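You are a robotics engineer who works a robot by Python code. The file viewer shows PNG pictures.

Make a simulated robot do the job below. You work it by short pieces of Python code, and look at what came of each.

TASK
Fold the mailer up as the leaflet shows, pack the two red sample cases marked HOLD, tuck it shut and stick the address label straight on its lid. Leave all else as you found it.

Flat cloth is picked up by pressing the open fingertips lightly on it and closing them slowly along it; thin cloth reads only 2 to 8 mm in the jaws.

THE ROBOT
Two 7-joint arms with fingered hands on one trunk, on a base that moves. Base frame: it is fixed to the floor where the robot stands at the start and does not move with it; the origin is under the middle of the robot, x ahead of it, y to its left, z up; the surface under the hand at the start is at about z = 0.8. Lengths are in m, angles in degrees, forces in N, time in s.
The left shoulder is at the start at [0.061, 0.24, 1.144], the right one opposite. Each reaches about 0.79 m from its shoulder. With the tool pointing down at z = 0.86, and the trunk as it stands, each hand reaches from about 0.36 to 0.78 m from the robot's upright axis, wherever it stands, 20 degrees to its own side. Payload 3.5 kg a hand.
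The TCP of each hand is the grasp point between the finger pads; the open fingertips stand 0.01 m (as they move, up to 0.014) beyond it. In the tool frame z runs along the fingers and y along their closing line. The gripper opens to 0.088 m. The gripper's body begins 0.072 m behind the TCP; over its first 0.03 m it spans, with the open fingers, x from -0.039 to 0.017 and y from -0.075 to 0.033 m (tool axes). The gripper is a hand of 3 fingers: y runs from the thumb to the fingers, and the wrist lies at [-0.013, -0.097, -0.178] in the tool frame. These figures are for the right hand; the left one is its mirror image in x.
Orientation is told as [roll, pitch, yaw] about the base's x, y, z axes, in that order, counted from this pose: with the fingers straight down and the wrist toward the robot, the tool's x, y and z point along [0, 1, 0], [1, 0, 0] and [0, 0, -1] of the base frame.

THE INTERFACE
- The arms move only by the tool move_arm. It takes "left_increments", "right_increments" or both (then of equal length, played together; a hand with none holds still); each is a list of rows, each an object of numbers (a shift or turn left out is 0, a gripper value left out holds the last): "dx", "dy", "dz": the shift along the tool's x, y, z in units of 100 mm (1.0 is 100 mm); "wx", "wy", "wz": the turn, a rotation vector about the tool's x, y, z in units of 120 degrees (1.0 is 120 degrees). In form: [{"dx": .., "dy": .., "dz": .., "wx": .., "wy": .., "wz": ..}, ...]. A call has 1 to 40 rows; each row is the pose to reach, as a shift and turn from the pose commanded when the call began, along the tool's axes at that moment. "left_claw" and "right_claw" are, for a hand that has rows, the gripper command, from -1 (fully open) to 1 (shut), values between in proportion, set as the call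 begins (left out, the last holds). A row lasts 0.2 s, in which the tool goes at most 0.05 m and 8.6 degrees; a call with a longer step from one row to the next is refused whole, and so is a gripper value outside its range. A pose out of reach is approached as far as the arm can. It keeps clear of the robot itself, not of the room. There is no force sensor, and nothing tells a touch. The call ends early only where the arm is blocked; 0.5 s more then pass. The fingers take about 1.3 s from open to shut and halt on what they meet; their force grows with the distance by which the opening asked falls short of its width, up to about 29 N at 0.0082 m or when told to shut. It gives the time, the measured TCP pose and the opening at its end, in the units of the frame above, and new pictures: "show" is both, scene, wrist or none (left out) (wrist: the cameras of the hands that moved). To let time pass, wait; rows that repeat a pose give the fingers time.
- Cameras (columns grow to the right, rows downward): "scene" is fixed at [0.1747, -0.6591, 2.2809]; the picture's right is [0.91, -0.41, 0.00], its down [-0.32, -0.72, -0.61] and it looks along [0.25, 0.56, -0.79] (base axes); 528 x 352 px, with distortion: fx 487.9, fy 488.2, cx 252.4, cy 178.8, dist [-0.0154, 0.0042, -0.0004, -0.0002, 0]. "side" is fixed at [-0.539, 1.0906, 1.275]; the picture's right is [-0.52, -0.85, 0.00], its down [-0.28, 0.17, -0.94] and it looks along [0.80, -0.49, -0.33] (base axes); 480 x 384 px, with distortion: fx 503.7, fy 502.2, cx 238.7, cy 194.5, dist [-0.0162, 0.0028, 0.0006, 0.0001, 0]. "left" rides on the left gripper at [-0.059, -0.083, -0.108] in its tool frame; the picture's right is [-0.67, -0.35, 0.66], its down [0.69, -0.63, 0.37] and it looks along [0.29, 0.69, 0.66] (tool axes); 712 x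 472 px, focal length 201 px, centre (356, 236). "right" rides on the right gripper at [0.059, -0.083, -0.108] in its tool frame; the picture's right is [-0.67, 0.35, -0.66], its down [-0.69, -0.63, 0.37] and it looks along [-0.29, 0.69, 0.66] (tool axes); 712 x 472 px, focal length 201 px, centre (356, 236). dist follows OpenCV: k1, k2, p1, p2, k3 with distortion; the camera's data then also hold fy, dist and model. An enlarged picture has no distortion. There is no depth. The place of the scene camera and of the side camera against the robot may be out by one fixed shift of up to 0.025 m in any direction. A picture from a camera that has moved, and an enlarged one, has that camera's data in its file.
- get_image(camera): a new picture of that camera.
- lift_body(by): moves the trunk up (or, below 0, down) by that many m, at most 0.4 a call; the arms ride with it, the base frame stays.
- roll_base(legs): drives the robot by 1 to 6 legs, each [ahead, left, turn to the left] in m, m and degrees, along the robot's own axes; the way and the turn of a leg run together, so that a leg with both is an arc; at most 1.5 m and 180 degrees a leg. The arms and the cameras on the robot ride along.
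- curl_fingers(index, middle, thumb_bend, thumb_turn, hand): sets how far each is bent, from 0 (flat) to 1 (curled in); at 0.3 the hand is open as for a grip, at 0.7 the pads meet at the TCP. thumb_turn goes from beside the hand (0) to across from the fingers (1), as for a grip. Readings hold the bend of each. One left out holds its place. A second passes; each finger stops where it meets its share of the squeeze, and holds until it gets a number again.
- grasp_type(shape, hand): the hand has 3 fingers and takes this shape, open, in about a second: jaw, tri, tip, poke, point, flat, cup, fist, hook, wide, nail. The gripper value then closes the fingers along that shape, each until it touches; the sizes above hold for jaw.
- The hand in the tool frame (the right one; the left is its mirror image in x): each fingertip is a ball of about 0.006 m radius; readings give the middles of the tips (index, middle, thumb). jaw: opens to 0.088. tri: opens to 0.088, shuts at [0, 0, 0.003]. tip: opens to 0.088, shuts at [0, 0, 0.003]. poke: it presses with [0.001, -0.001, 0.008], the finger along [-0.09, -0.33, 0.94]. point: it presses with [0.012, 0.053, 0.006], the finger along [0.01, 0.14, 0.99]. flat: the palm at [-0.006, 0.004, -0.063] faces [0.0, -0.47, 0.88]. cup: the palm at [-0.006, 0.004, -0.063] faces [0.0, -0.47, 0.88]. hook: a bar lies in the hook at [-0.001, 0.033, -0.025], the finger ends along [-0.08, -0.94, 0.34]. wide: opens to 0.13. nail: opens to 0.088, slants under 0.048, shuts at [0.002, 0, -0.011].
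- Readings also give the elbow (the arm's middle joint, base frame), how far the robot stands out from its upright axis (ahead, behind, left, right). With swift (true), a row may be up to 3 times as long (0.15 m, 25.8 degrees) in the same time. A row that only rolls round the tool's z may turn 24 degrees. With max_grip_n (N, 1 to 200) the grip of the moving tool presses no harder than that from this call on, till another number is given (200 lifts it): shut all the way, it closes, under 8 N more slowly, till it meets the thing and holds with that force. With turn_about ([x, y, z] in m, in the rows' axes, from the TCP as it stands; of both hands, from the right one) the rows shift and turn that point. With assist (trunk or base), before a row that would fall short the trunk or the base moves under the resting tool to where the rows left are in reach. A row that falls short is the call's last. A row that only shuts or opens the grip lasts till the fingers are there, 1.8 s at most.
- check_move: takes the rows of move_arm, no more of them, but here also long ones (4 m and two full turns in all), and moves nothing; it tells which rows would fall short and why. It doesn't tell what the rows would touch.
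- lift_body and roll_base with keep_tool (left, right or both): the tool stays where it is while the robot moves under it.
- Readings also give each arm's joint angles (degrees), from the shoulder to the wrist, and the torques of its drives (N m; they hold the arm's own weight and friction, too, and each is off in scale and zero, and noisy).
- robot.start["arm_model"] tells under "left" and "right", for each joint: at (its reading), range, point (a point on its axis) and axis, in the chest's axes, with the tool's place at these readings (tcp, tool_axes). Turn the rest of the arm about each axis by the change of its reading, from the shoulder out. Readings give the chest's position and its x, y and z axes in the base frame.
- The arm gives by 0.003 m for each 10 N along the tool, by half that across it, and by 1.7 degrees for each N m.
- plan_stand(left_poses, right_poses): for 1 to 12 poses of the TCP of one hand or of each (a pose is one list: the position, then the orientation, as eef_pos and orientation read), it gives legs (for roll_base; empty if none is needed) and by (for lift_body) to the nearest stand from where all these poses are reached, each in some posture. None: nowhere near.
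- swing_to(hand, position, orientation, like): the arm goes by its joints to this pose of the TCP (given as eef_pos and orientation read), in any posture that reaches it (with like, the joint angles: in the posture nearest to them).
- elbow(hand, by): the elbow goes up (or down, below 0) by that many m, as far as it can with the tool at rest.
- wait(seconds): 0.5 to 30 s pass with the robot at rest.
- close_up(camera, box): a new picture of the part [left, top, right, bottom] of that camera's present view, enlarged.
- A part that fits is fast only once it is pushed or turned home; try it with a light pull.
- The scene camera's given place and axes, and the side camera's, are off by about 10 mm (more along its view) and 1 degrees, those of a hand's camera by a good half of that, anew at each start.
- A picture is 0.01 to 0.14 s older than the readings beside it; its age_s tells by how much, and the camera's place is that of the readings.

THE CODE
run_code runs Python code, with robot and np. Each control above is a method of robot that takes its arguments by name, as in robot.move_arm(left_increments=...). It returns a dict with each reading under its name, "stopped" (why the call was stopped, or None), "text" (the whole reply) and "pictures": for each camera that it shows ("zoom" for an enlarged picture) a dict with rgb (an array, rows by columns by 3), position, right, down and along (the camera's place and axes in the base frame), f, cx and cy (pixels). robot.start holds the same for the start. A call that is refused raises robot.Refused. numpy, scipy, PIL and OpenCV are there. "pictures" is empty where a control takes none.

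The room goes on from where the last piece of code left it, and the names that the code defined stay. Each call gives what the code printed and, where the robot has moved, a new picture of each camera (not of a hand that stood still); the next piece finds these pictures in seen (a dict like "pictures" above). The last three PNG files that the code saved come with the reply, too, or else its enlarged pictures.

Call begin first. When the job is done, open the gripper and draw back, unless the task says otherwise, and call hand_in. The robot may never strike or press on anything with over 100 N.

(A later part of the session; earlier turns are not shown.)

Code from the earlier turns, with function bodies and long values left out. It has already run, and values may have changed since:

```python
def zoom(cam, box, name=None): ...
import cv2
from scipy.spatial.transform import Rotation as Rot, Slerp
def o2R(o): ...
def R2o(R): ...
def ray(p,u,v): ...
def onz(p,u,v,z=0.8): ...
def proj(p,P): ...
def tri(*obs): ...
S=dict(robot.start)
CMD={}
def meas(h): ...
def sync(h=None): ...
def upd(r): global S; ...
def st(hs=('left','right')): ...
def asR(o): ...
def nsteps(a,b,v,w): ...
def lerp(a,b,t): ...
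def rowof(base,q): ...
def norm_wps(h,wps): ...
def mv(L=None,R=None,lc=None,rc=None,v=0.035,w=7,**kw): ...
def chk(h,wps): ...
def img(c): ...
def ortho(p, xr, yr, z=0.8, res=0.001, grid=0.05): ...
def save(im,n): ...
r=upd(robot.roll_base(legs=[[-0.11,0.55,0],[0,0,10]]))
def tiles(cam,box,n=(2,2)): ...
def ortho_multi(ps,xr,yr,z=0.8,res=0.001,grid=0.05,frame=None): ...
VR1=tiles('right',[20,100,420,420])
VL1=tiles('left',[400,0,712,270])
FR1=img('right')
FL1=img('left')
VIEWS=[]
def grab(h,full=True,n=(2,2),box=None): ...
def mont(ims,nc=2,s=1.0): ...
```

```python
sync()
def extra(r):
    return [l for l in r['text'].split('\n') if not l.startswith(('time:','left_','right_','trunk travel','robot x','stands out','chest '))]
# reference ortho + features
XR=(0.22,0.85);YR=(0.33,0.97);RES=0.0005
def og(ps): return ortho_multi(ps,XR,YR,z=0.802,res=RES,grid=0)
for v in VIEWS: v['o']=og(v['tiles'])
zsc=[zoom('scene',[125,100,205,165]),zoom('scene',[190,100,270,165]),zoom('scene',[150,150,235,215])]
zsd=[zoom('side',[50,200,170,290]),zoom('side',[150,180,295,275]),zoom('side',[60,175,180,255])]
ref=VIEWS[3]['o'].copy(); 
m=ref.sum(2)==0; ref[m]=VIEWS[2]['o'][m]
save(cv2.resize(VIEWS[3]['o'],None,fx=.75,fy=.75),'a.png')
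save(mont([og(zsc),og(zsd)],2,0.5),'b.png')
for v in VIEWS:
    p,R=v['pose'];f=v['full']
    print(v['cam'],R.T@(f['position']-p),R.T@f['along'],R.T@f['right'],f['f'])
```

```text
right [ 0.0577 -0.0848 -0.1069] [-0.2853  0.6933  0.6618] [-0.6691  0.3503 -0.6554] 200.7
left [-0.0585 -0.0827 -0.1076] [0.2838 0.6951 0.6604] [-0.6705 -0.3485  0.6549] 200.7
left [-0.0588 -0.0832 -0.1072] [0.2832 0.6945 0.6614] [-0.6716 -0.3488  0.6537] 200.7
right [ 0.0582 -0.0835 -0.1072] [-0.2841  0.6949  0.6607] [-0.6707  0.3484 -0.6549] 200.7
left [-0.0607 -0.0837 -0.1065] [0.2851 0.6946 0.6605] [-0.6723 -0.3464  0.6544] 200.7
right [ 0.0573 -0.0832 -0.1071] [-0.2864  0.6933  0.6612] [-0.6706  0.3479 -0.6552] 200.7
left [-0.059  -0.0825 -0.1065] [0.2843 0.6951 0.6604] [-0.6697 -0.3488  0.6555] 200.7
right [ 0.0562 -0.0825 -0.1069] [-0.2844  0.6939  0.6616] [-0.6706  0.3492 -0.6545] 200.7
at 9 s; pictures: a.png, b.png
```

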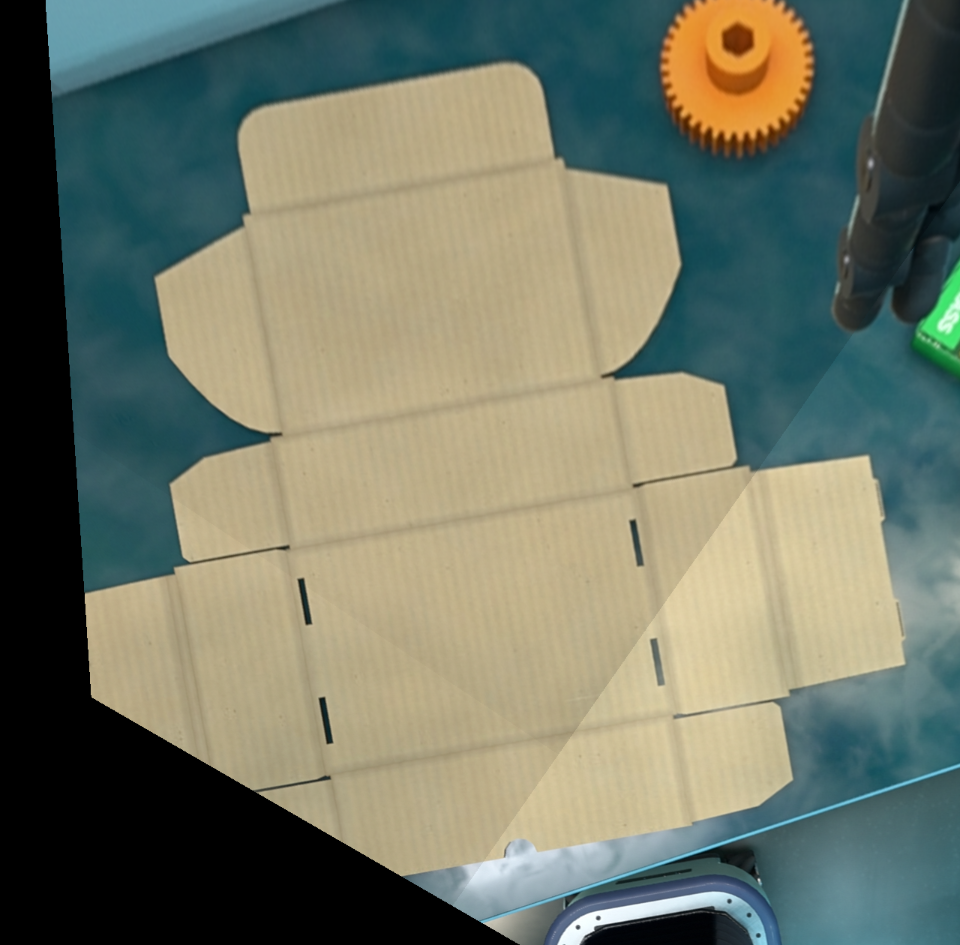

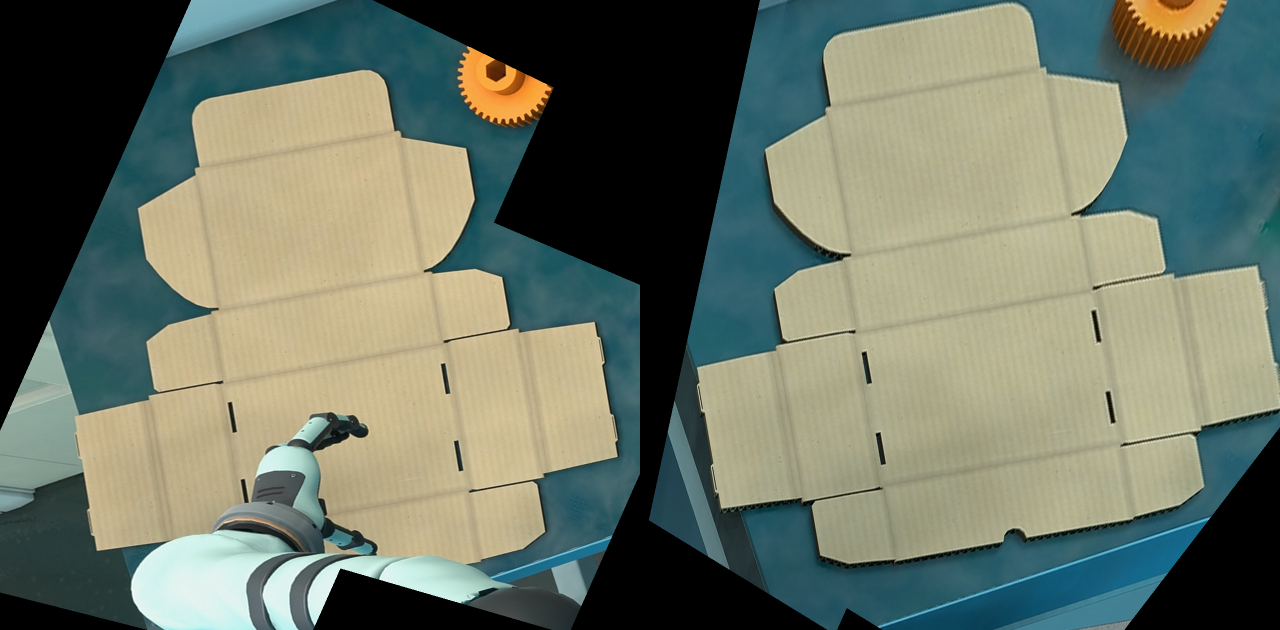

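```python
from scipy.optimize import least_squares
FP=np.array([(305,601),(326,720),(637,542),(657,662),(155,277),(667,185),(681,264),(563,158),(245,215),(170,484),(724,385),(868,456),(905,664),(793,779),(520,845),(175,568),(750,467),(281,434),(605,376),(330,777),(676,716),(288,547),(635,486),(245,115),(532,68),(692,824)])/0.75
def px2w(c,r): return np.array([XR[1]-r*RES,YR[1]-c*RES,0.802])
def gray(o):
    o=o.astype(np.float32); return cv2.GaussianBlur(o[...,0]*1.0,(0,0),1.0)
G0=gray(VIEWS[3]['o']); hp=24
def match(o,sr,guess=None):
    G=gray(o);out={}; valid=(o.sum(2)>0)
    Gp=cv2.copyMakeBorder(G,200,200,200,200,cv2.BORDER_CONSTANT,value=0); Vp=np.pad(valid,200)
    for i,(c,r) in enumerate(FP):
        c=int(round(c));r=int(round(r)); T=G0[r-hp:r+hp+1,c-hp:c+hp+1]
        g=np.zeros(2) if guess is None else guess(c,r)
        c2=int(c+g[0])+200;r2=int(r+g[1])+200
        W=Gp[r2-hp-sr:r2+hp+sr+1,c2-hp-sr:c2+hp+sr+1]
        M=cv2.matchTemplate(W,T,cv2.TM_CCOEFF_NORMED);_,mx,_,(a,b)=cv2.minMaxLoc(M)
        if mx<0.8 or a in(0,2*sr) or b in (0,2*sr): continue
        cc=c2-sr+a;rr=r2-sr+b
        if not Vp[rr-hp:rr+hp,cc-hp:cc+hp].all(): continue
        da=(M[b,a-1]-M[b,a+1])/(2*(M[b,a-1]-2*M[b,a]+M[b,a+1]));db=(M[b-1,a]-M[b+1,a])/(2*(M[b-1,a]-2*M[b,a]+M[b+1,a]))
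        out[i]=px2w(cc-200+da,rr-200+db)
    return out
OBS=[]
for k,v in enumerate(VIEWS):
    m=match(v['o'],25); f=v['full']; print(k,len(m),end='; ')
    for i,P in m.items(): OBS.append((k,v['cam'],i,f,P))
FSC=img('scene');FSD=img('side')
m=match(og(zsc),30,lambda c,r:np.array([-15,55]));print(len(m))
for i,P in m.items(): OBS.append((-1,'scene',i,FSC,P))
m=match(og(zsd),45,lambda c,r:np.array([-10,-40]));print(len(m))
for i,P in m.items(): OBS.append((-1,'side',i,FSD,P))
CAMS=['left','right','scene','side']
def camR(p): return np.c_[p['right'],p['down'],p['along']]
def unpack(x):
    return {c:x[6*i:6*i+6] for i,c in enumerate(CAMS)}, x[24:24+6*len(VIEWS)].reshape(-1,6), x[24+6*len(VIEWS):-1].reshape(-1,3), x[-1]
X0=np.array([px2w(round(c),round(r)) for c,r in FP])
def resid(x):
    C,V,X,zz=unpack(x);out=[]
    for k,c,i,f,P in OBS:
        Rc=camR(f);o=np.array(f['position']);d=Rc.T@(P-o);d/=np.linalg.norm(d)
        e=C[c]+(V[k] if k>=0 else 0)
        R2=Rc@Rot.from_rotvec(e[3:]).as_matrix();o2=o+Rc@e[:3]
        q=R2.T@(X[i]-o2); out+=list((q-d*(q@d))/0.0004)
    for c in CAMS:
        s=(0.006,0.01) if c in('left','right') else (0.02,0.02)
        out+=list(C[c][:3]/s[0])+list(C[c][3:]/s[1])
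    out+=list((V[:,:3]/0.0007).ravel())+list((V[:,3:]/0.002).ravel())
    out+=list((X[:,2]-zz)/0.001)
    return np.array(out)
x0=np.r_[np.zeros(24+6*len(VIEWS)),X0.ravel(),0.802]
sol=least_squares(resid,x0,loss='soft_l1',x_scale=0.001,max_nfev=25)
C,V,X,zz=unpack(sol.x)
print('z',zz); 
for c in CAMS: print(c,C[c][:3]*1000,np.degrees(C[c][3:]))
rr=resid(sol.x)[:3*len(OBS)].reshape(-1,3)*0.4; e=np.linalg.norm(rr,axis=1)
for c in CAMS: print(c,np.median(e[[o[1]==c for o in OBS]]))
print(X)
J=sol.jac; cov=np.linalg.inv(J.T@J); print('sd',np.sqrt(np.diag(cov))[[0,1,2,3,4,5,-4,-3,-2,-1]])
```

```text
0 22; 1 8; 2 7; 3 26; 4 12; 5 22; 6 14; 7 25; 0
0
z 0.8030982755338847
left [ 2.9823 -3.5467  9.2023] [-0.3151 -0.4535  0.3016]
right [-3.8404 -1.2296 10.9339] [ 0.3163 -0.2507  0.0011]
scene [ 0. -0.  0.] [ 0. -0.  0.]
side [-0. -0. -0.] [0. 0. 0.]
left 0.12612032856873948
right 0.13760266628394943
numpy/_core/fromnumeric.py:3860: RuntimeWarning: Mean of empty slice.
  return _methods._mean(a, axis=axis, dtype=dtype,
numpy/_core/_methods.py:144: RuntimeWarning: invalid value encountered in scalar divide
  ret = ret.dtype.type(ret / rcount)
scene nan
side nan
[[0.4497 0.7608 0.8031]
 [0.3733 0.7474 0.8031]
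 [0.4884 0.5468 0.8032]
 [0.4103 0.5334 0.8026]
 [0.6588 0.8583 0.8032]
 [0.7171 0.5278 0.8031]
 [0.6664 0.5185 0.8028]
 [0.7348 0.5945 0.803 ]
 [0.6985 0.8001 0.8031]
 [0.5251 0.8485 0.8032]
 [0.589  0.4908 0.8031]
 [0.5431 0.3981 0.8032]
 [0.4098 0.374  0.8034]
 [0.3354 0.4457 0.8033]
 [0.2922 0.6217 0.8031]
 [0.471  0.8458 0.803 ]
 [0.536  0.4736 0.8031]
 [0.5572 0.7767 0.803 ]
 [0.5949 0.5672 0.8029]
 [0.3357 0.7451 0.8026]
 [0.3756 0.5211 0.8029]
 [0.4845 0.7722 0.803 ]
 [0.5238 0.5477 0.8031]
 [0.7626 0.7997 0.8035]
 [0.7921 0.6149 0.8034]
 [0.3061 0.5104 0.8034]]
sd [0.0016 0.0016 0.0024 0.0028 0.0027 0.0034 0.0018 0.0019 0.0025 0.0025]
at 9 s; pictures: none, as the robot has not moved
```

```python
m=match(og(zsc),30,lambda c,r:np.array([50,33]));print(len(m))
for i,P in m.items(): OBS.append((-1,'scene',i,FSC,P))
m=match(og(zsd),45,lambda c,r:np.array([54,-69]));print(len(m))
for i,P in m.items(): OBS.append((-1,'side',i,FSD,P))
sol=least_squares(resid,sol.x,loss='soft_l1',x_scale=0.001,max_nfev=30)
C,V,X,zz=unpack(sol.x)
print('z',zz); 
for c in CAMS: print(c,C[c][:3]*1000,np.degrees(C[c][3:]))
rr=resid(sol.x)[:3*len(OBS)].reshape(-1,3)*0.4; e=np.linalg.norm(rr,axis=1)
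for c in CAMS: print(c,np.median(e[[o[1]==c for o in OBS]]))
CAL={c:C[c].copy() for c in CAMS}
def fix(p,cam):
    if p.get('fixed'): return p
    q=dict(p);Rc=camR(p);e=CAL[cam]
    R2=Rc@Rot.from_rotvec(e[3:]).as_matrix()
    q['position']=np.array(p['position'])+Rc@e[:3];q['right'],q['down'],q['along']=R2.T;q['fixed']=True;q['cam']=cam
    return q
def img(c): return fix(robot.get_image(camera=c)['pictures'][c],c)
def zoom(cam,box,name=None):
    p=fix(robot.close_up(camera=cam,box=[int(b) for b in box])['pictures']['zoom'],cam)
    if name: save(p,name)
    return p
# mailer frame from slots
c0=X[:4].mean(0); vv=(X[0]+X[1]-X[2]-X[3]); hd=np.degrees(np.arctan2(-vv[0],vv[1])); print(c0,hd)
def Rz(a): return Rot.from_euler('z',a,degrees=True).as_matrix()
MF=(np.array([c0[0],c0[1],0.8]),Rz(hd))
for k in (3,0):
    pass
t3=[fix(t,'right') for t in VIEWS[3]['tiles']]; t0=[fix(t,'right') for t in VIEWS[0]['tiles']]
save(ortho_multi(t0+t3,(-0.17,0.39),(-0.29,0.29),z=zz-0.8,res=0.0005,frame=MF),'a.png')
save(ortho_multi([fix(t,'side') for t in zsd],(-0.17,0.39),(-0.29,0.29),z=zz-0.8,res=0.0005,frame=MF),'b.png')
```

```text
23
15
z 0.803087180943963
left [ 2.636  -3.2491  9.1551] [-0.302  -0.3899  0.311 ]
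right [-3.6609 -1.2331 10.2162] [ 0.2556 -0.2636 -0.0143]
scene [ 4.2122  5.6902 22.9941] [ 0.833   0.012  -0.0524]
side [ 1.027  16.6723 29.8533] [-0.0553 -0.6195  0.2318]
left 0.13636875346626703
right 0.1312913253084913
scene 0.1508612678238277
side 0.12006593785538903
[0.43   0.6469 0.803 ] 9.982451821219348
at 9 s; pictures: a.png, b.png
```

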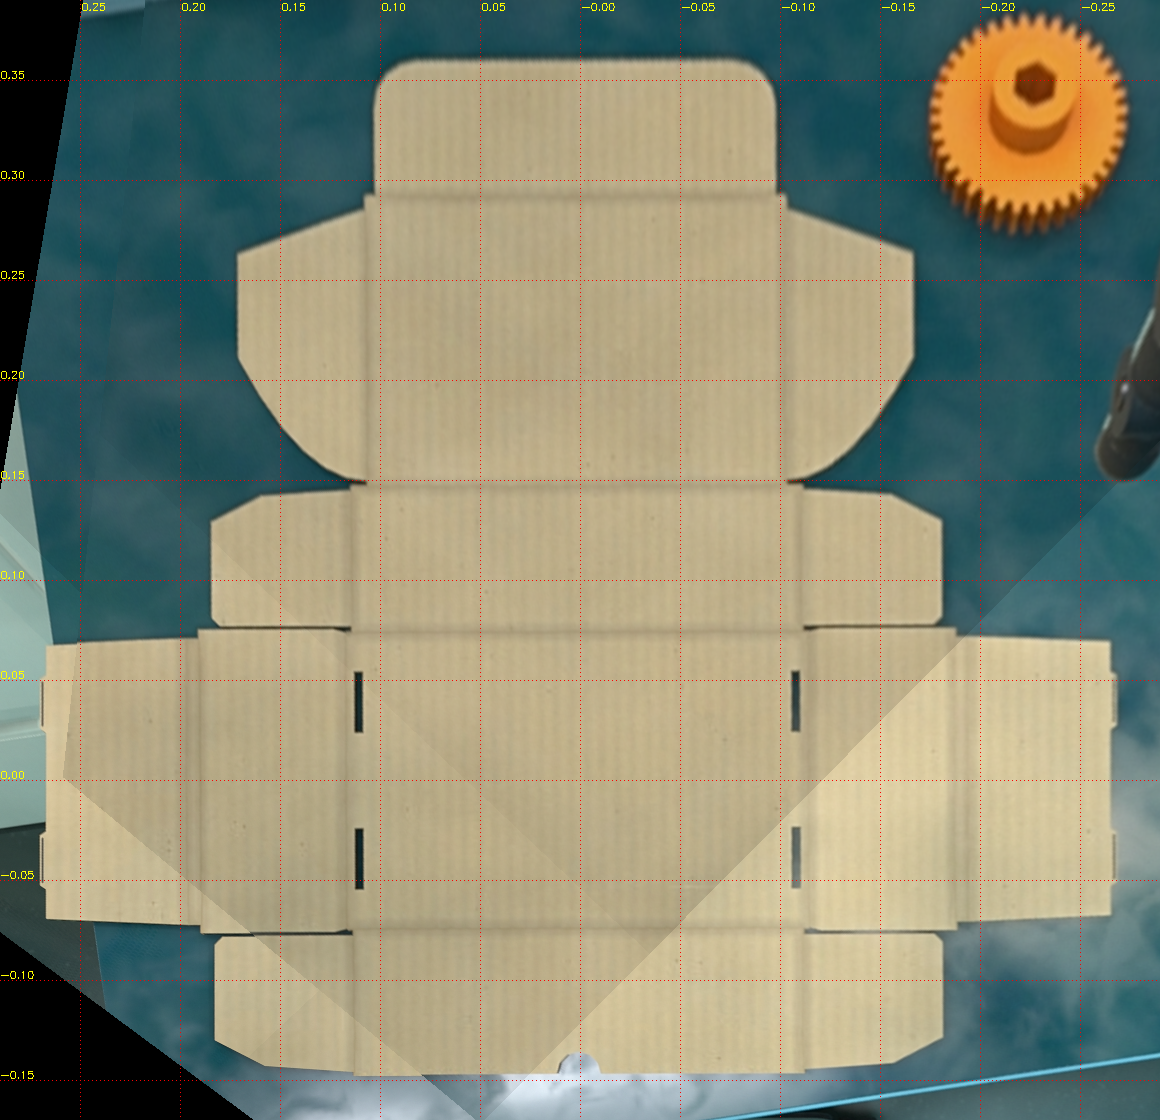

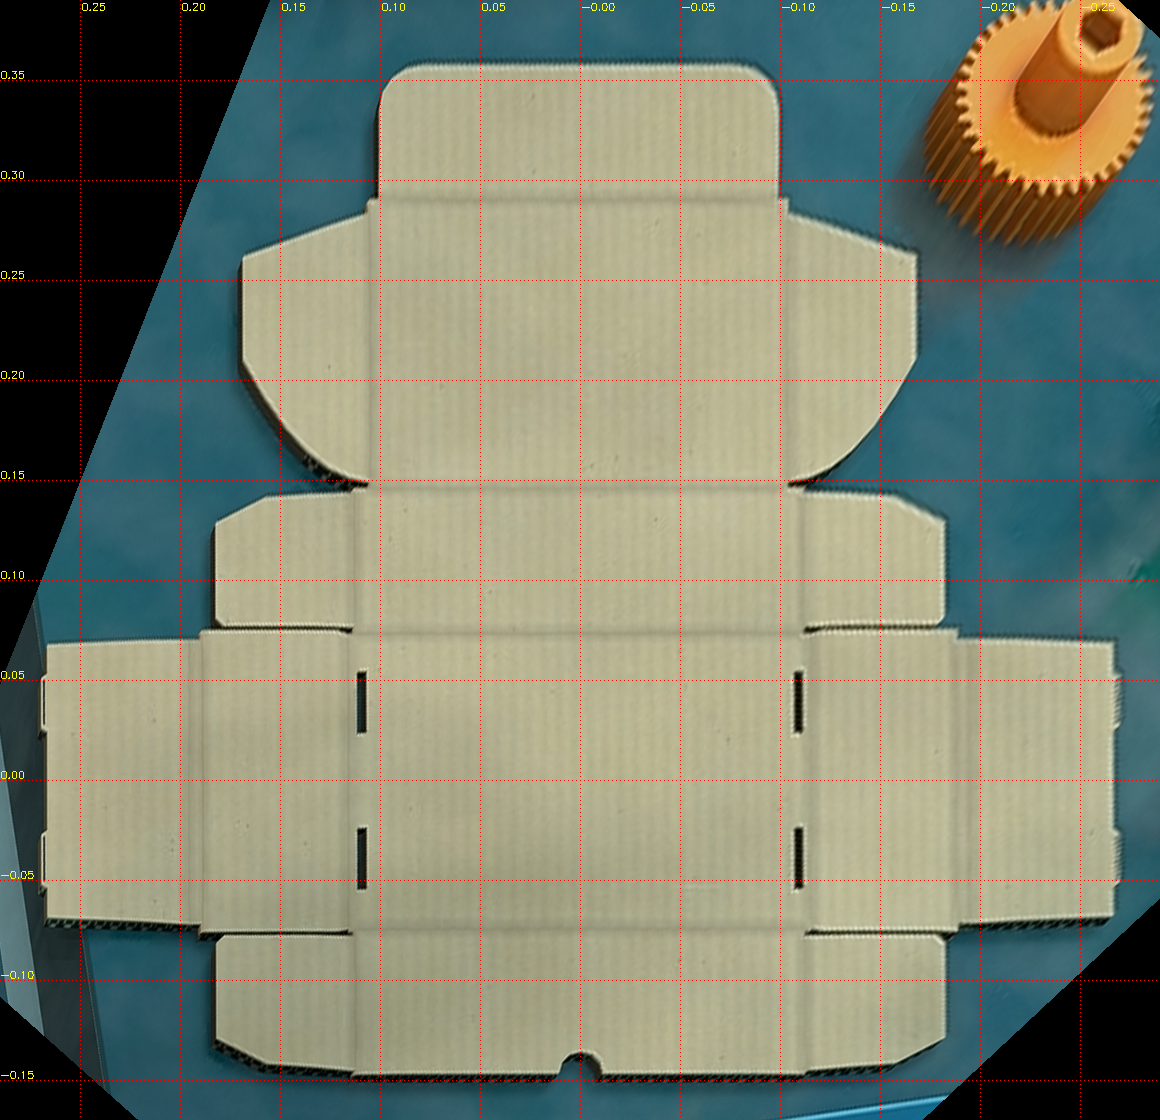

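```python
AM=robot.start['arm_model']
def chest(): return np.array(S['chest position'],float), np.array(S['chest axes'],float).T
def rotm(ax,a):
    x,y,z=ax;c=np.cos(a);s=np.sin(a);C_=1-c
    return np.array([[c+x*x*C_,x*y*C_-z*s,x*z*C_+y*s],[y*x*C_+z*s,c+y*y*C_,y*z*C_-x*s],[z*x*C_-y*s,z*y*C_+x*s,c+z*z*C_]])
_A={h:dict(at=np.array(AM[h]['at']),rg=np.array(AM[h]['range']),pt=np.array(AM[h]['point']),ax=np.array([np.array(a)/np.linalg.norm(a) for a in AM[h]['axis']]),tcp=np.array(AM[h]['tcp']),R=np.array(AM[h]['tool_axes']).T) for h in AM}
def fk(h,q,ch=None):
    A=_A[h];cp,cR=ch or chest();R=cR.copy();t=cp.copy();pts=[];axs=[]
    for i in range(7):
        p=R@A['pt'][i]+t;a=R@A['ax'][i];pts.append(p);axs.append(a)
        M=rotm(a,np.radians(q[i]-A['at'][i]));R=M@R;t=M@(t-p)+p
    return R@A['tcp']+t,R@A['R'],np.array(pts),np.array(axs)
def ik(h,p,R,q0,ch=None,it=80,margin=3,pull=0.15):
    A=_A[h];q=np.array(q0,float);lo=A['rg'][:,0]+margin;hi=A['rg'][:,1]-margin;mid=(lo+hi)/2;hw=(hi-lo)/2
    q=np.clip(q,lo,hi)
    for k in range(it):
        P,Rr,pts,axs=fk(h,q,ch);e=np.r_[p-P,0.25*Rot.from_matrix(R@Rr.T).as_rotvec()]
        J=np.r_[np.cross(axs,P-pts).T,0.25*axs.T]
        fr=np.ones(7)
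        for _ in range(2):
            Jm=J*fr;Ji=Jm.T@np.linalg.inv(Jm@Jm.T+1e-4*np.eye(6))
            g=-((q-mid)/hw)**5*pull*(k<it-15)*fr
            dq=np.degrees(Ji@e+(np.eye(7)-Ji@Jm)@g)*fr
            fr=fr*~(((q<=lo)&(dq<0))|((q>=hi)&(dq>0)))
        m=np.abs(dq).max()
        if m>15: dq*=15/m
        q=np.clip(q+dq,lo,hi)
        if m<0.05 and np.linalg.norm(e)<3e-4: break
    P,Rr,pts,axs=fk(h,q,ch);err=np.linalg.norm(np.r_[p-P,0.25*Rot.from_matrix(R@Rr.T).as_rotvec()])
    return q,err,float(np.min(np.minimum(q-A['rg'][:,0],A['rg'][:,1]-q))),pts
rng=np.random.default_rng(0)
def iks(h,p,R,n=12,ch=None):
    out=[];A=_A[h]
    for k in range(n):
        q0=S[h+'_joint angles'] if k==0 else rng.uniform(A['rg'][:,0]*0.8,A['rg'][:,1]*0.8)
        q,e,m,pts=ik(h,np.array(p,float),asR(R),q0,ch)
        if e<0.002 and not any(np.abs(q-o[0]).max()<25 for o in out): out.append((q,m,pts))
    return sorted(out,key=lambda o:-o[1])
for h in ('left','right'):
    P,R,pts,axs=fk(h,S[h+'_joint angles']);print(P,meas(h)[0],R2o(R),S[h+'_orientation'],pts[3],S[h+'_elbow'])
    print('j7 axis in tool',R.T@axs[6],'pts tool',(pts[4:]-P)@R)
for o in ([0,0,10],[0,0,-40],[0,0,-80],[0,0,-107]):
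    print(o)
    for q,m,pts in iks('left',[0.40,0.75,0.95],o): print(np.round(q),round(m),pts[3])
```

```text
[0.3291 0.8245 1.0212] [0.3322 0.8253 1.0183] [-9.7021  9.7282 39.4583] [-9.8, 9.9, 39.3] [0.0546 1.0054 1.296 ] [0.0543, 1.0055, 1.2936]
j7 axis in tool [-0.0001 -0.6014 -0.7982] pts tool [[ 0.1812 -0.111  -0.2732]
 [ 0.0127 -0.0967 -0.1777]
 [ 0.0126 -0.0637 -0.1338]]
[0.3458 0.4522 1.0104] [0.3478 0.4539 1.0084] [ 6.4417 -3.443   8.1615] [6.3, -3.2, 8.1] [0.2008 0.127  1.2389] [0.2006, 0.1279, 1.2373]
j7 axis in tool [0.     0.6018 0.7986] pts tool [[-0.1924 -0.1312 -0.2436]
 [-0.0127 -0.0969 -0.1779]
 [-0.0127 -0.0637 -0.1339]]
[0, 0, 10]
[  74.   47.  -59.  109.   78. -104.  106.] 35 [0.1525 0.989  1.0989]
[  46.    2.   -9.  107.   49. -138.   73.] 25 [0.1143 0.8143 0.9218]
[ 110.   52. -106.  109. -139.   68. -104.] 25 [0.1628 0.961  1.2538]
[0, 0, -40]
[  52.   31.  -21.  101.   88. -105.   30.] 43 [0.1219 0.9512 0.9832]
[ 51.  -9.  16. 100. 136. 145.  85.] 14 [0.1267 0.7683 0.9363]
[  59.   43.  -36.  101. -141.   89.  158.] 14 [0.1233 0.9927 1.0338]
[ 130.   45. -142.  101.   -0.    7.  124.] 5 [0.1518 0.9111 1.3299]
[0, 0, -80]
[  74.   48.  -54.   83. -100.   83.  109.] 61 [0.1498 0.9929 1.1006]
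[ 94.  54. -88.  83. -67.  61. 107.] 59 [0.1557 0.9922 1.1883]
[  62.   36.  -30.   82.  119. -106.  -12.] 45 [0.1487 0.9595 1.0325]
[118. -19. 130.  83.  68. 125.   8.] 4 [0.1877 0.6593 1.1892]
[ 125.   40. -144.   82. -148.  -49.  -89.] 3 [0.1744 0.8963 1.3028]
[0, 0, -107]
[ 96.  45. -91.  67. -64.  86.  67.] 56 [0.1834 0.9522 1.1854]
[  72.   34.  -39.   66.  139. -118.  -34.] 25 [0.1771 0.9385 1.0701]
[116. -13. 131.  67.  48. 136. -15.] 10 [0.202  0.6904 1.1884]
[ 118.   35. -138.   66. -152.  -76.  -92.] 9 [0.1941 0.8852 1.2667]
at 9 s; pictures: none, as the robot has not moved
```

```python
LAST=None
def upd(r):
    global S,LAST
    LAST=r;S=dict(S); S.update({k:v for k,v in r.items()})
    if r.get('stopped'): print('STOPPED:',r['stopped'])
    ex=[l for l in extra(r) if l.strip()]
    if ex: print('MSG:',' | '.join(ex)[:500])
    return r
def swing(h,p,o,like=None):
    o=R2o(asR(o)); a=dict(hand=h,position=[float(x) for x in p],orientation=[float(x) for x in o])
    if like is not None: a['like']=[float(x) for x in like]
    upd(robot.swing_to(**a)); sync(h)
swing('left',[0.36,0.84,1.03],[0,0,-107],[96,45,-91,67,-64,86,67]); st()
def handzoom(h,cam,half=0.13,off=(0,-0.03,-0.06)):
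    p,R=meas(h);c=p+R@np.array(off);f=img(cam);uv=proj(f,c)[0];d=(c-f['position'])@f['along'];s=f['f']*half/d
    H,W=f['rgb'].shape[:2]
    return zoom(cam,[max(0,uv[0]-s),max(0,uv[1]-s),min(W,uv[0]+s),min(H,uv[1]+s)])
save(handzoom('left','side'),'a.png')
```

```text
left p [0.3598 0.8397 1.0297] o [-0.2, -0.1, -106.8] w 0.0877 err(mm) [0. 0. 0.] rot [0. 0. 0.] q [92.4, 62.7, -74.9, 77.7, -77.6, 103.4, 64.5]
right p [0.3499 0.4531 1.0067] o [6.2, -3.2, 8.1] w 0.0875 err(mm) [ 2.1 -0.8 -1.7] rot [-0.1 -0.  -0. ] q [97.2, 83.2, -84.1, 141.0, -146.9, 80.4, -108.9]
at 13 s; pictures: scene, left, side, a.png
```

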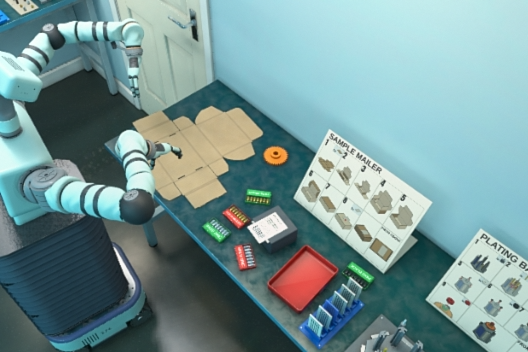

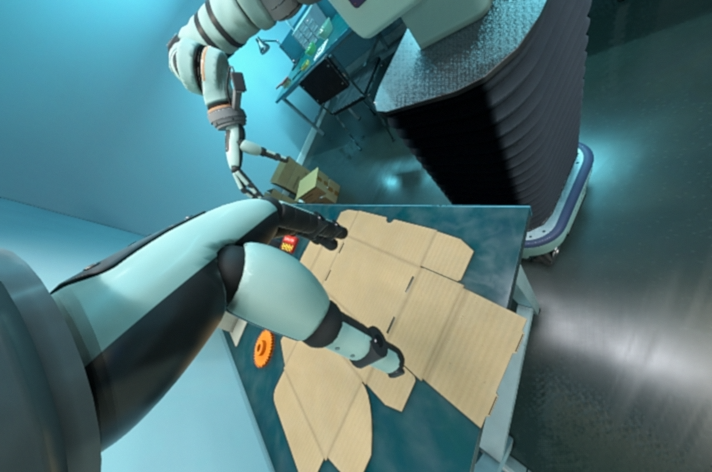

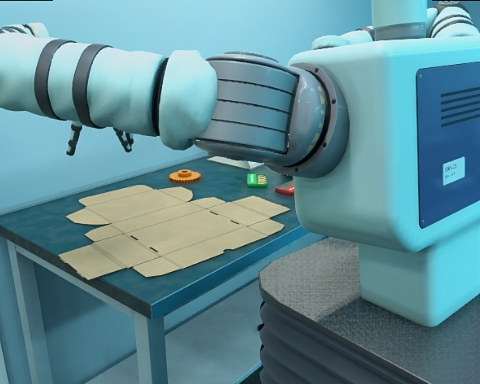

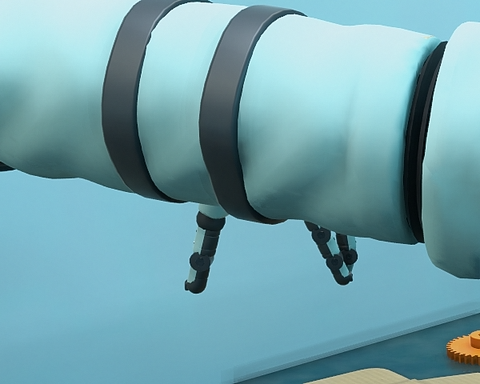

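```python
def mv(L=None,R=None,lc=None,rc=None,v=0.035,w=7,**kw):
    W={h:norm_wps(h,x) for h,x in (('left',L),('right',R)) if x is not None}
    n=max(len(x) for x in W.values())
    for h in W: W[h]+= [W[h][-1]]*(n-len(W[h]))
    T={h:[] for h in W}; prev={h:CMD[h] for h in W}
    for i in range(n):
        k=max(nsteps(prev[h],W[h][i],v,w) for h in W)
        for h in W:
            T[h]+=[lerp(prev[h],W[h][i],(j+1)/k) for j in range(k)]; prev[h]=W[h][i]
    N=len(next(iter(T.values())))
    for s in range(0,N,40):
        a=dict(kw)
        for h in T:
            a[h+'_increments']=[rowof(CMD[h],q) for q in T[h][s:s+40]]
        if lc is not None: a['left_claw']=lc
        if rc is not None: a['right_claw']=rc
        r=upd(robot.move_arm(**a))
        bad=bool(r.get('stopped')) or any(k in r['text'] for k in ('short','out of reach','blocked'))
        for h in T:
            q=T[h][s:s+40][-1];p,Rm=meas(h)
            if np.linalg.norm(p-q[0])>0.02: bad=True;print('FAR from target',h,p-q[0])
        if bad:
            for h in T: sync(h)
            return False
        for h in T: CMD[h]=T[h][s:s+40][-1]
    return True
mv(L=([0.36,0.84,0.89],[0,0,-107]))
upd(robot.elbow(hand='left',by=0.06)); st()
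def toolgrid(p,h,step=0.02):
    im=np.ascontiguousarray(p['rgb']).copy();P,R=meas(h)
    for y in np.arange(-0.12,0.101,step):
        for z in np.arange(-0.18,0.021,step):
            u=proj(p,P+R@[0,y,z])[0]; cv2.circle(im,(int(u[0]),int(u[1])),3 if abs(y)+abs(z)<1e-6 else 1,(255,0,0),-1)
    return im
ims=[]
for sh in ['jaw','nail','poke','point','flat','hook','wide','tip']:
    upd(robot.grasp_type(shape=sh,hand='left')); print(sh,S['left_bend'],S['left_fingertips'])
    ims.append(toolgrid(handzoom('left','side',0.11,(0,-0.01,-0.07)),'left'))
save(mont(ims[:4],2),'a.png');save(mont(ims[4:],2),'b.png')
```

```text
MSG: left joints allow a turn about the tool's z of: [360.0, -70.0]
left p [0.3607 0.8379 0.8897] o [0.3, 0.1, -107.4] w 0.0877 err(mm) [ 0.7 -2.1 -0.3] rot [ 0.  -0.3 -0.4] q [96.4, 56.1, -107.4, 75.3, -51.4, 76.4, 54.4]
right p [0.3497 0.4531 1.0068] o [6.2, -3.2, 8.1] w 0.0875 err(mm) [ 1.9 -0.8 -1.6] rot [-0.1 -0.  -0. ] q [97.2, 83.3, -84.1, 141.0, -146.8, 80.4, -108.9]
jaw [0.3, 0.3, 0.3, 0.97] [[-0.0045, 0.05, 0.002], [0.009, 0.0498, 0.0031], [0.0002, -0.0491, 0.0008]]
nail [0.3, 0.92, 0.33, 0.97] [[-0.0012, 0.0492, 0.0019], [0.0065, -0.0018, -0.0377], [0.0002, -0.0491, 0.0008]]
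poke [0.68, 0.91, 1.0, 0.89] [[-0.0023, 0.0039, 0.0039], [0.0067, -0.0025, -0.0368], [-0.0116, 0.0033, -0.0321]]
point [0.26, 0.98, 1.0, 0.6] [[-0.0122, 0.0564, -0.0016], [0.0084, -0.0064, -0.0461], [-0.0165, 0.0283, -0.0233]]
flat [0.03, 0.06, 0.34, 0.24] [[-0.0088, 0.0779, -0.0183], [0.009, 0.0817, -0.009], [-0.0351, 0.0473, -0.0392]]
hook [0.55, 0.48, 0.73, 0.1] [[-0.0064, 0.0308, -0.0122], [0.0091, 0.0333, -0.0054], [-0.0398, 0.0431, -0.0354]]
wide [0.16, 0.18, 0.0, 0.79] [[-0.0052, 0.0681, -0.0112], [0.009, 0.067, -0.0092], [-0.0065, -0.0651, -0.0069]]
tip [0.29, 0.9, 0.26, 0.97] [[-0.0003, 0.0517, 0.0005], [0.0069, -0.0019, -0.0356], [0.0001, -0.0509, 0.0015]]
at 25 s; pictures: scene, left, side, a.png, b.png
```

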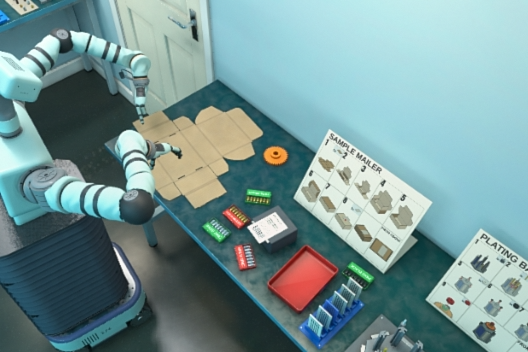

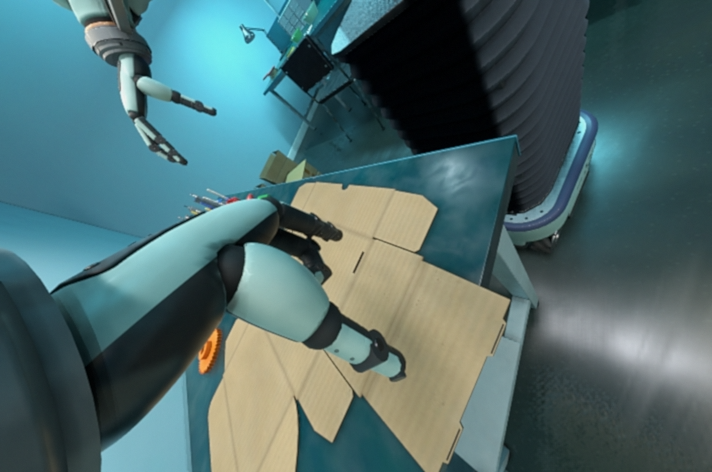

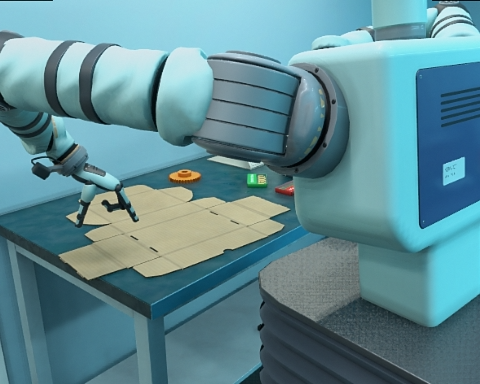

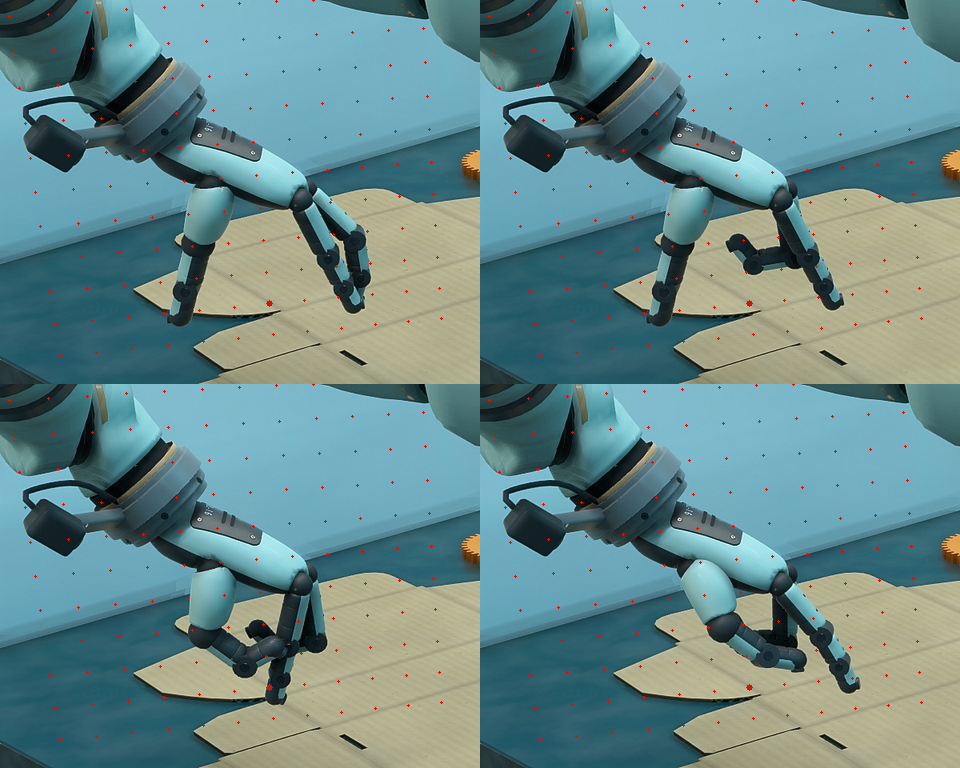

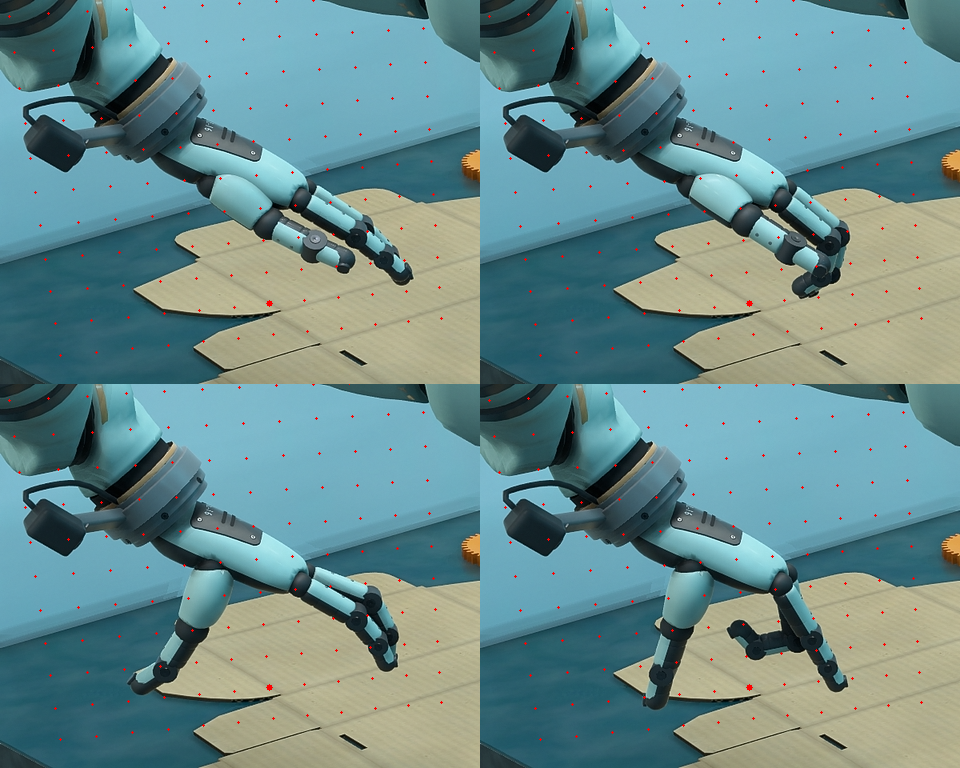

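```python
def claw(h,c,**kw):
    a={h+'_increments':[dict(dx=0.0)],h+'_claw':float(c)};a.update(kw)
    upd(robot.move_arm(**a)); return S[h+'_grip_width']
def shape(h,s): upd(robot.grasp_type(shape=s,hand=h))
def curl(h,**kw): upd(robot.curl_fingers(hand=h,**kw))
def tips(h):
    p,R=meas(h); return p+np.array(S[h+'_fingertips'])@R.T
ims=[]
shape('left','nail')
for c in (0.1,0.5,0.9):
    claw('left',c);print(c,S['left_grip_width'],S['left_bend'],S['left_fingertips'])
    ims.append(toolgrid(handzoom('left','side',0.06,(0,0,-0.035)),'left'))
shape('left','jaw');claw('left',0.9);print(S['left_grip_width'],S['left_bend'],S['left_fingertips'])
ims.append(toolgrid(handzoom('left','side',0.06,(0,0,-0.035)),'left'))
save(mont(ims,2),'a.png')
```

```text
MSG: left joints allow a turn about the tool's z of: [360.0, -70.0]
0.1 0.0402 [0.6, 0.93, 0.38, 1.0] [[-0.0008, 0.0256, -0.0108], [0.0089, -0.0028, -0.0398], [-0.0002, -0.0265, -0.0106]]
MSG: left joints allow a turn about the tool's z of: [360.0, -70.0]
0.5 0.0229 [0.71, 0.93, 0.5, 1.0] [[-0.0017, 0.0169, -0.0112], [0.0065, -0.0034, -0.0401], [-0.0006, -0.018, -0.0122]]
MSG: left joints allow a turn about the tool's z of: [360.0, -70.0]
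0.9 0.004 [0.74, 0.93, 0.5, 1.0] [[-0.002, 0.0076, -0.0098], [0.0065, -0.0034, -0.0401], [-0.002, -0.0096, -0.0121]]
MSG: left joints allow a turn about the tool's z of: [360.0, -70.0]
0.0071 [0.71, 0.69, 0.66, 1.0] [[-0.0046, 0.0052, 0.0022], [0.0086, 0.0085, 0.0032], [0.0007, -0.0063, 0.0009]]
at 34 s; pictures: scene, left, side, a.png
```

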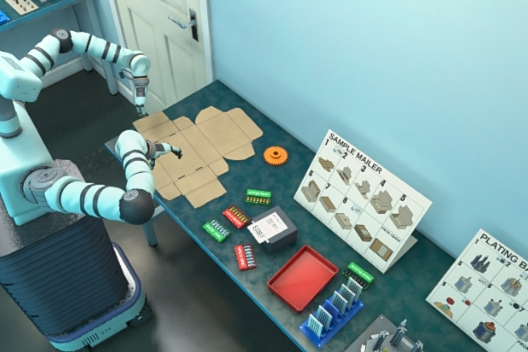

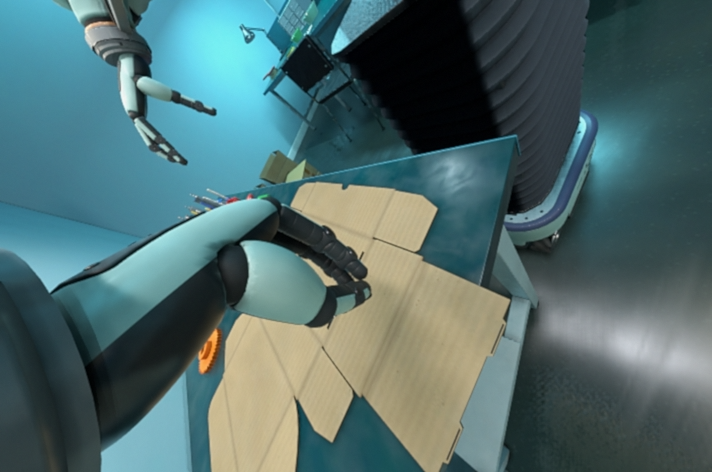

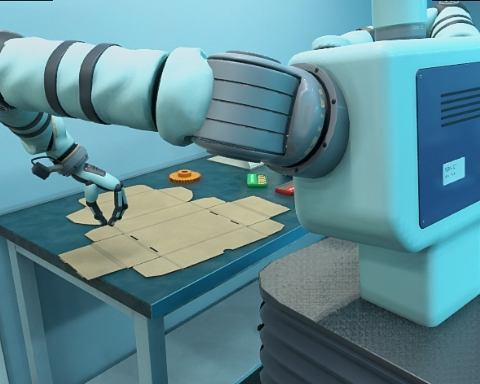

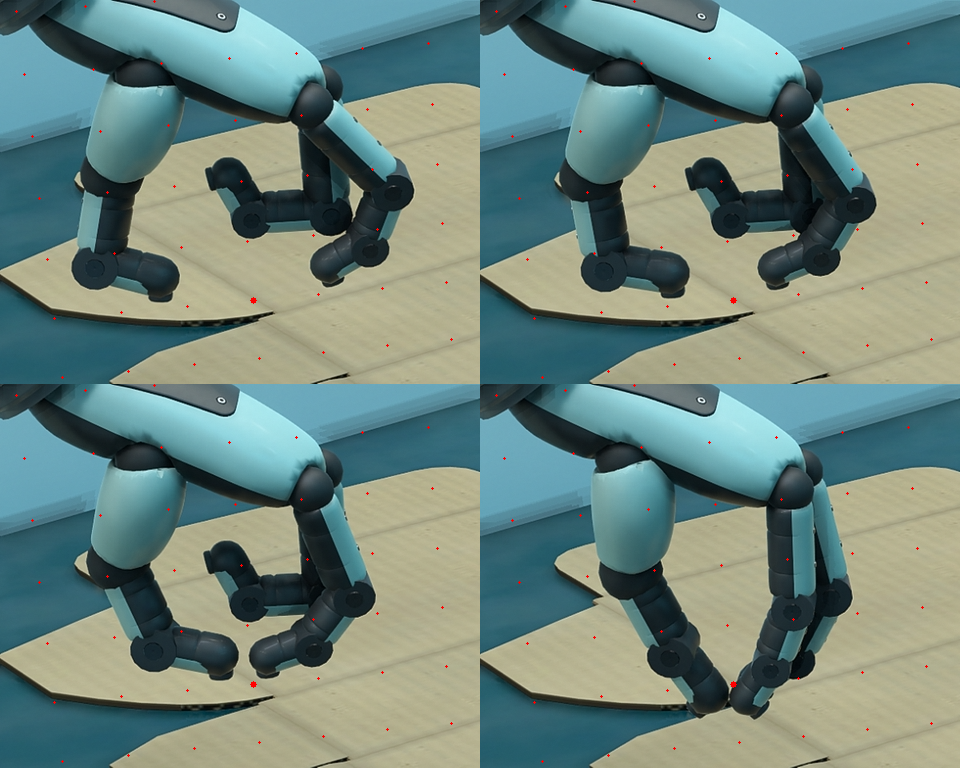

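```python
def extra(r):
    return [l for l in r['text'].split('\n') if not l.startswith(('time:','left_','right_','trunk travel','robot x','stands out','chest ')) and 'joints allow a turn' not in l]
def W(u,v,z): return MF[0]+MF[1]@np.array([u,v,z],float)
def toM(P): return (np.asarray(P)-MF[0])@MF[1]
def O(yaw=0,tilt=0,roll=0): return MF[1]@o2R([roll,-tilt,yaw])
def at(tip,P,R): return (np.asarray(P)-R@np.asarray(tip),R)
def opts(h,pose,n=14):
    for q,m,pts in iks(h,pose[0],pose[1],n): print('  ',np.round(q),'margin',round(m),'elbow',np.round(toM(pts[3]),2),'wrist',np.round(toM(pts[5]),2))
shape('left','jaw')
TH=np.array([0,-0.05,0.001])
print('robot in M',toM([S['robot x, y, heading'][0],S['robot x, y, heading'][1],0.8]))
for y in (45,70,90):
    print('R hold',y);opts('right',(W(0,-0.04,0.012),O(y)))
for y in (0,-20,-40):
  for u,z in((-0.153,0.006),(-0.04,0.06)):
    print('L thumb',y,u);opts('left',at(TH,W(u,0.06,z),O(y,22)))
```

```text
robot in M [-0.5472  0.0094  0.    ]
R hold 45
   [ 73.  42. -78.  89.  71. -47.  39.] margin 55 elbow [-0.21 -0.35  0.27] wrist [-0.06 -0.12  0.19]
   [ 42.  16. -25.  88.  60. -87.  18.] margin 39 elbow [-0.29 -0.27  0.12] wrist [-0.06 -0.12  0.19]
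   [  97.   40. -114.   89. -127.   22. -132.] margin 33 elbow [-0.18 -0.31  0.37] wrist [-0.06 -0.12  0.19]
   [  49.   27.  -39.   88. -157.   76.  162.] margin 7 elbow [-0.26 -0.31  0.15] wrist [-0.06 -0.12  0.19]
   [ 39. -18.  13.  87. 152. 103. 106.] margin 5 elbow [-0.33 -0.12  0.1 ] wrist [-0.06 -0.12  0.19]
R hold 70
   [ 63.  36. -59.  78.  96. -60. -10.] margin 59 elbow [-0.22 -0.34  0.22] wrist [-0.02 -0.14  0.19]
   [ 51.  23. -32.  78.  85. -82.  -9.] margin 46 elbow [-0.26 -0.3   0.16] wrist [-0.02 -0.14  0.19]
   [  67.   39.  -67.   79. -109.   54.  141.] margin 31 elbow [-0.22 -0.34  0.24] wrist [-0.02 -0.14  0.19]
   [ 100.   36. -122.   78.  -25.   18.  114.] margin 25 elbow [-0.18 -0.28  0.38] wrist [-0.02 -0.14  0.19]
   [ 110.   27. -141.   78. -134.  -21. -104.] margin 6 elbow [-0.17 -0.23  0.41] wrist [-0.02 -0.14  0.19]
   [ 49. -20.  29.  78. 147. 118.  70.] margin 3 elbow [-0.3  -0.11  0.13] wrist [-0.02 -0.14  0.19]
R hold 90
   [ 73.  35. -72.  67. -89.  62. 105.] margin 58 elbow [-0.2  -0.32  0.26] wrist [ 0.01 -0.14  0.19]
   [ 58.  24. -38.  66. 103. -87. -31.] margin 47 elbow [-0.23 -0.29  0.18] wrist [ 0.01 -0.14  0.19]
   [ 107.   24. -142.   66. -143.  -42.  -99.] margin 5 elbow [-0.17 -0.22  0.39] wrist [ 0.01 -0.14  0.19]
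   [ 59. -20.  42.  66. 134. 130.  41.] margin 3 elbow [-0.27 -0.1   0.17] wrist [ 0.01 -0.14  0.19]
L thumb 0 -0.153
   [ 15.  10. -42. 120.  -4. -91.  73.] margin 24 elbow [-0.43  0.28  0.05] wrist [-0.26  0.07  0.15]
   [  34.   27.  -59.  121.   14. -107.  105.] margin 23 elbow [-0.34  0.34  0.1 ] wrist [-0.26  0.07  0.15]
   [  44.   32.  -69.  121.  129.  113. -134.] margin 23 elbow [-0.29  0.36  0.14] wrist [-0.26  0.07  0.15]
   [ 118.    8. -140.  120.   58.  -95. -163.] margin 7 elbow [-0.19  0.14  0.42] wrist [-0.26  0.07  0.15]
L thumb 0 -0.04
   [ 62.  35. -66. 107.  34. -98. 113.] margin 37 elbow [-0.23  0.35  0.21] wrist [-0.15  0.07  0.21]
   [ 35.  10. -32. 106.  12. -93.  71.] margin 33 elbow [-0.33  0.27  0.09] wrist [-0.15  0.07  0.21]
   [  53.   30.  -55.  107.  149.   99. -138.] margin 15 elbow [-0.25  0.34  0.17] wrist [-0.15  0.07  0.21]
L thumb -20 -0.153
   [ 19.  22. -42. 123.  11. -77.  60.] margin 21 elbow [-0.41  0.33  0.07] wrist [-0.25  0.11  0.15]
   [ 46.  41. -70. 124.  16. -85. 100.] margin 20 elbow [-0.29  0.39  0.16] wrist [-0.25  0.11  0.15]
   [  55.   43.  -80.  124.  147.   86. -120.] margin 17 elbow [-0.26  0.39  0.2 ] wrist [-0.25  0.11  0.15]
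L thumb -20 -0.04
   [ 34.  14. -28. 107.  25. -78.  47.] margin 37 elbow [-0.33  0.29  0.09] wrist [-0.14  0.11  0.21]
   [ 68.  44. -74. 109.  30. -70.  99.] margin 35 elbow [-0.22  0.38  0.26] wrist [-0.14  0.11  0.21]
   [ 25. -16.  -5. 107. 154.  77. 148.] margin 7 elbow [-0.39  0.15  0.07] wrist [-0.14  0.11  0.21]
L thumb -40 -0.153
   [ 14.  17. -31. 121.  34. -66.  22.] margin 23 elbow [-0.43  0.32  0.06] wrist [-0.23  0.14  0.15]
   [ 33.  39. -53. 122.  24. -58.  57.] margin 22 elbow [-0.34  0.4   0.13] wrist [-0.23  0.14  0.15]
   [ 56.  49. -79. 123.  13. -57.  90.] margin 21 elbow [-0.27  0.42  0.22] wrist [-0.23  0.14  0.15]
   [  83.   47. -110.  122.  151.   61.  -88.] margin 13 elbow [-0.2   0.37  0.32] wrist [-0.23  0.14  0.15]
L thumb -40 -0.04
   [ 34.  16. -22. 104.  47. -71.  19.] margin 39 elbow [-0.33  0.3   0.09] wrist [-0.12  0.14  0.21]
   [ 76.  50. -85. 106.  25. -39.  85.] margin 38 elbow [-0.22  0.39  0.3 ] wrist [-0.12  0.14  0.21]
   [ 110.   40. -129.  105.  154.   40.  -51.] margin 10 elbow [-0.18  0.31  0.43] wrist [-0.12  0.14  0.21]
at 35 s; pictures: scene, left, side
```

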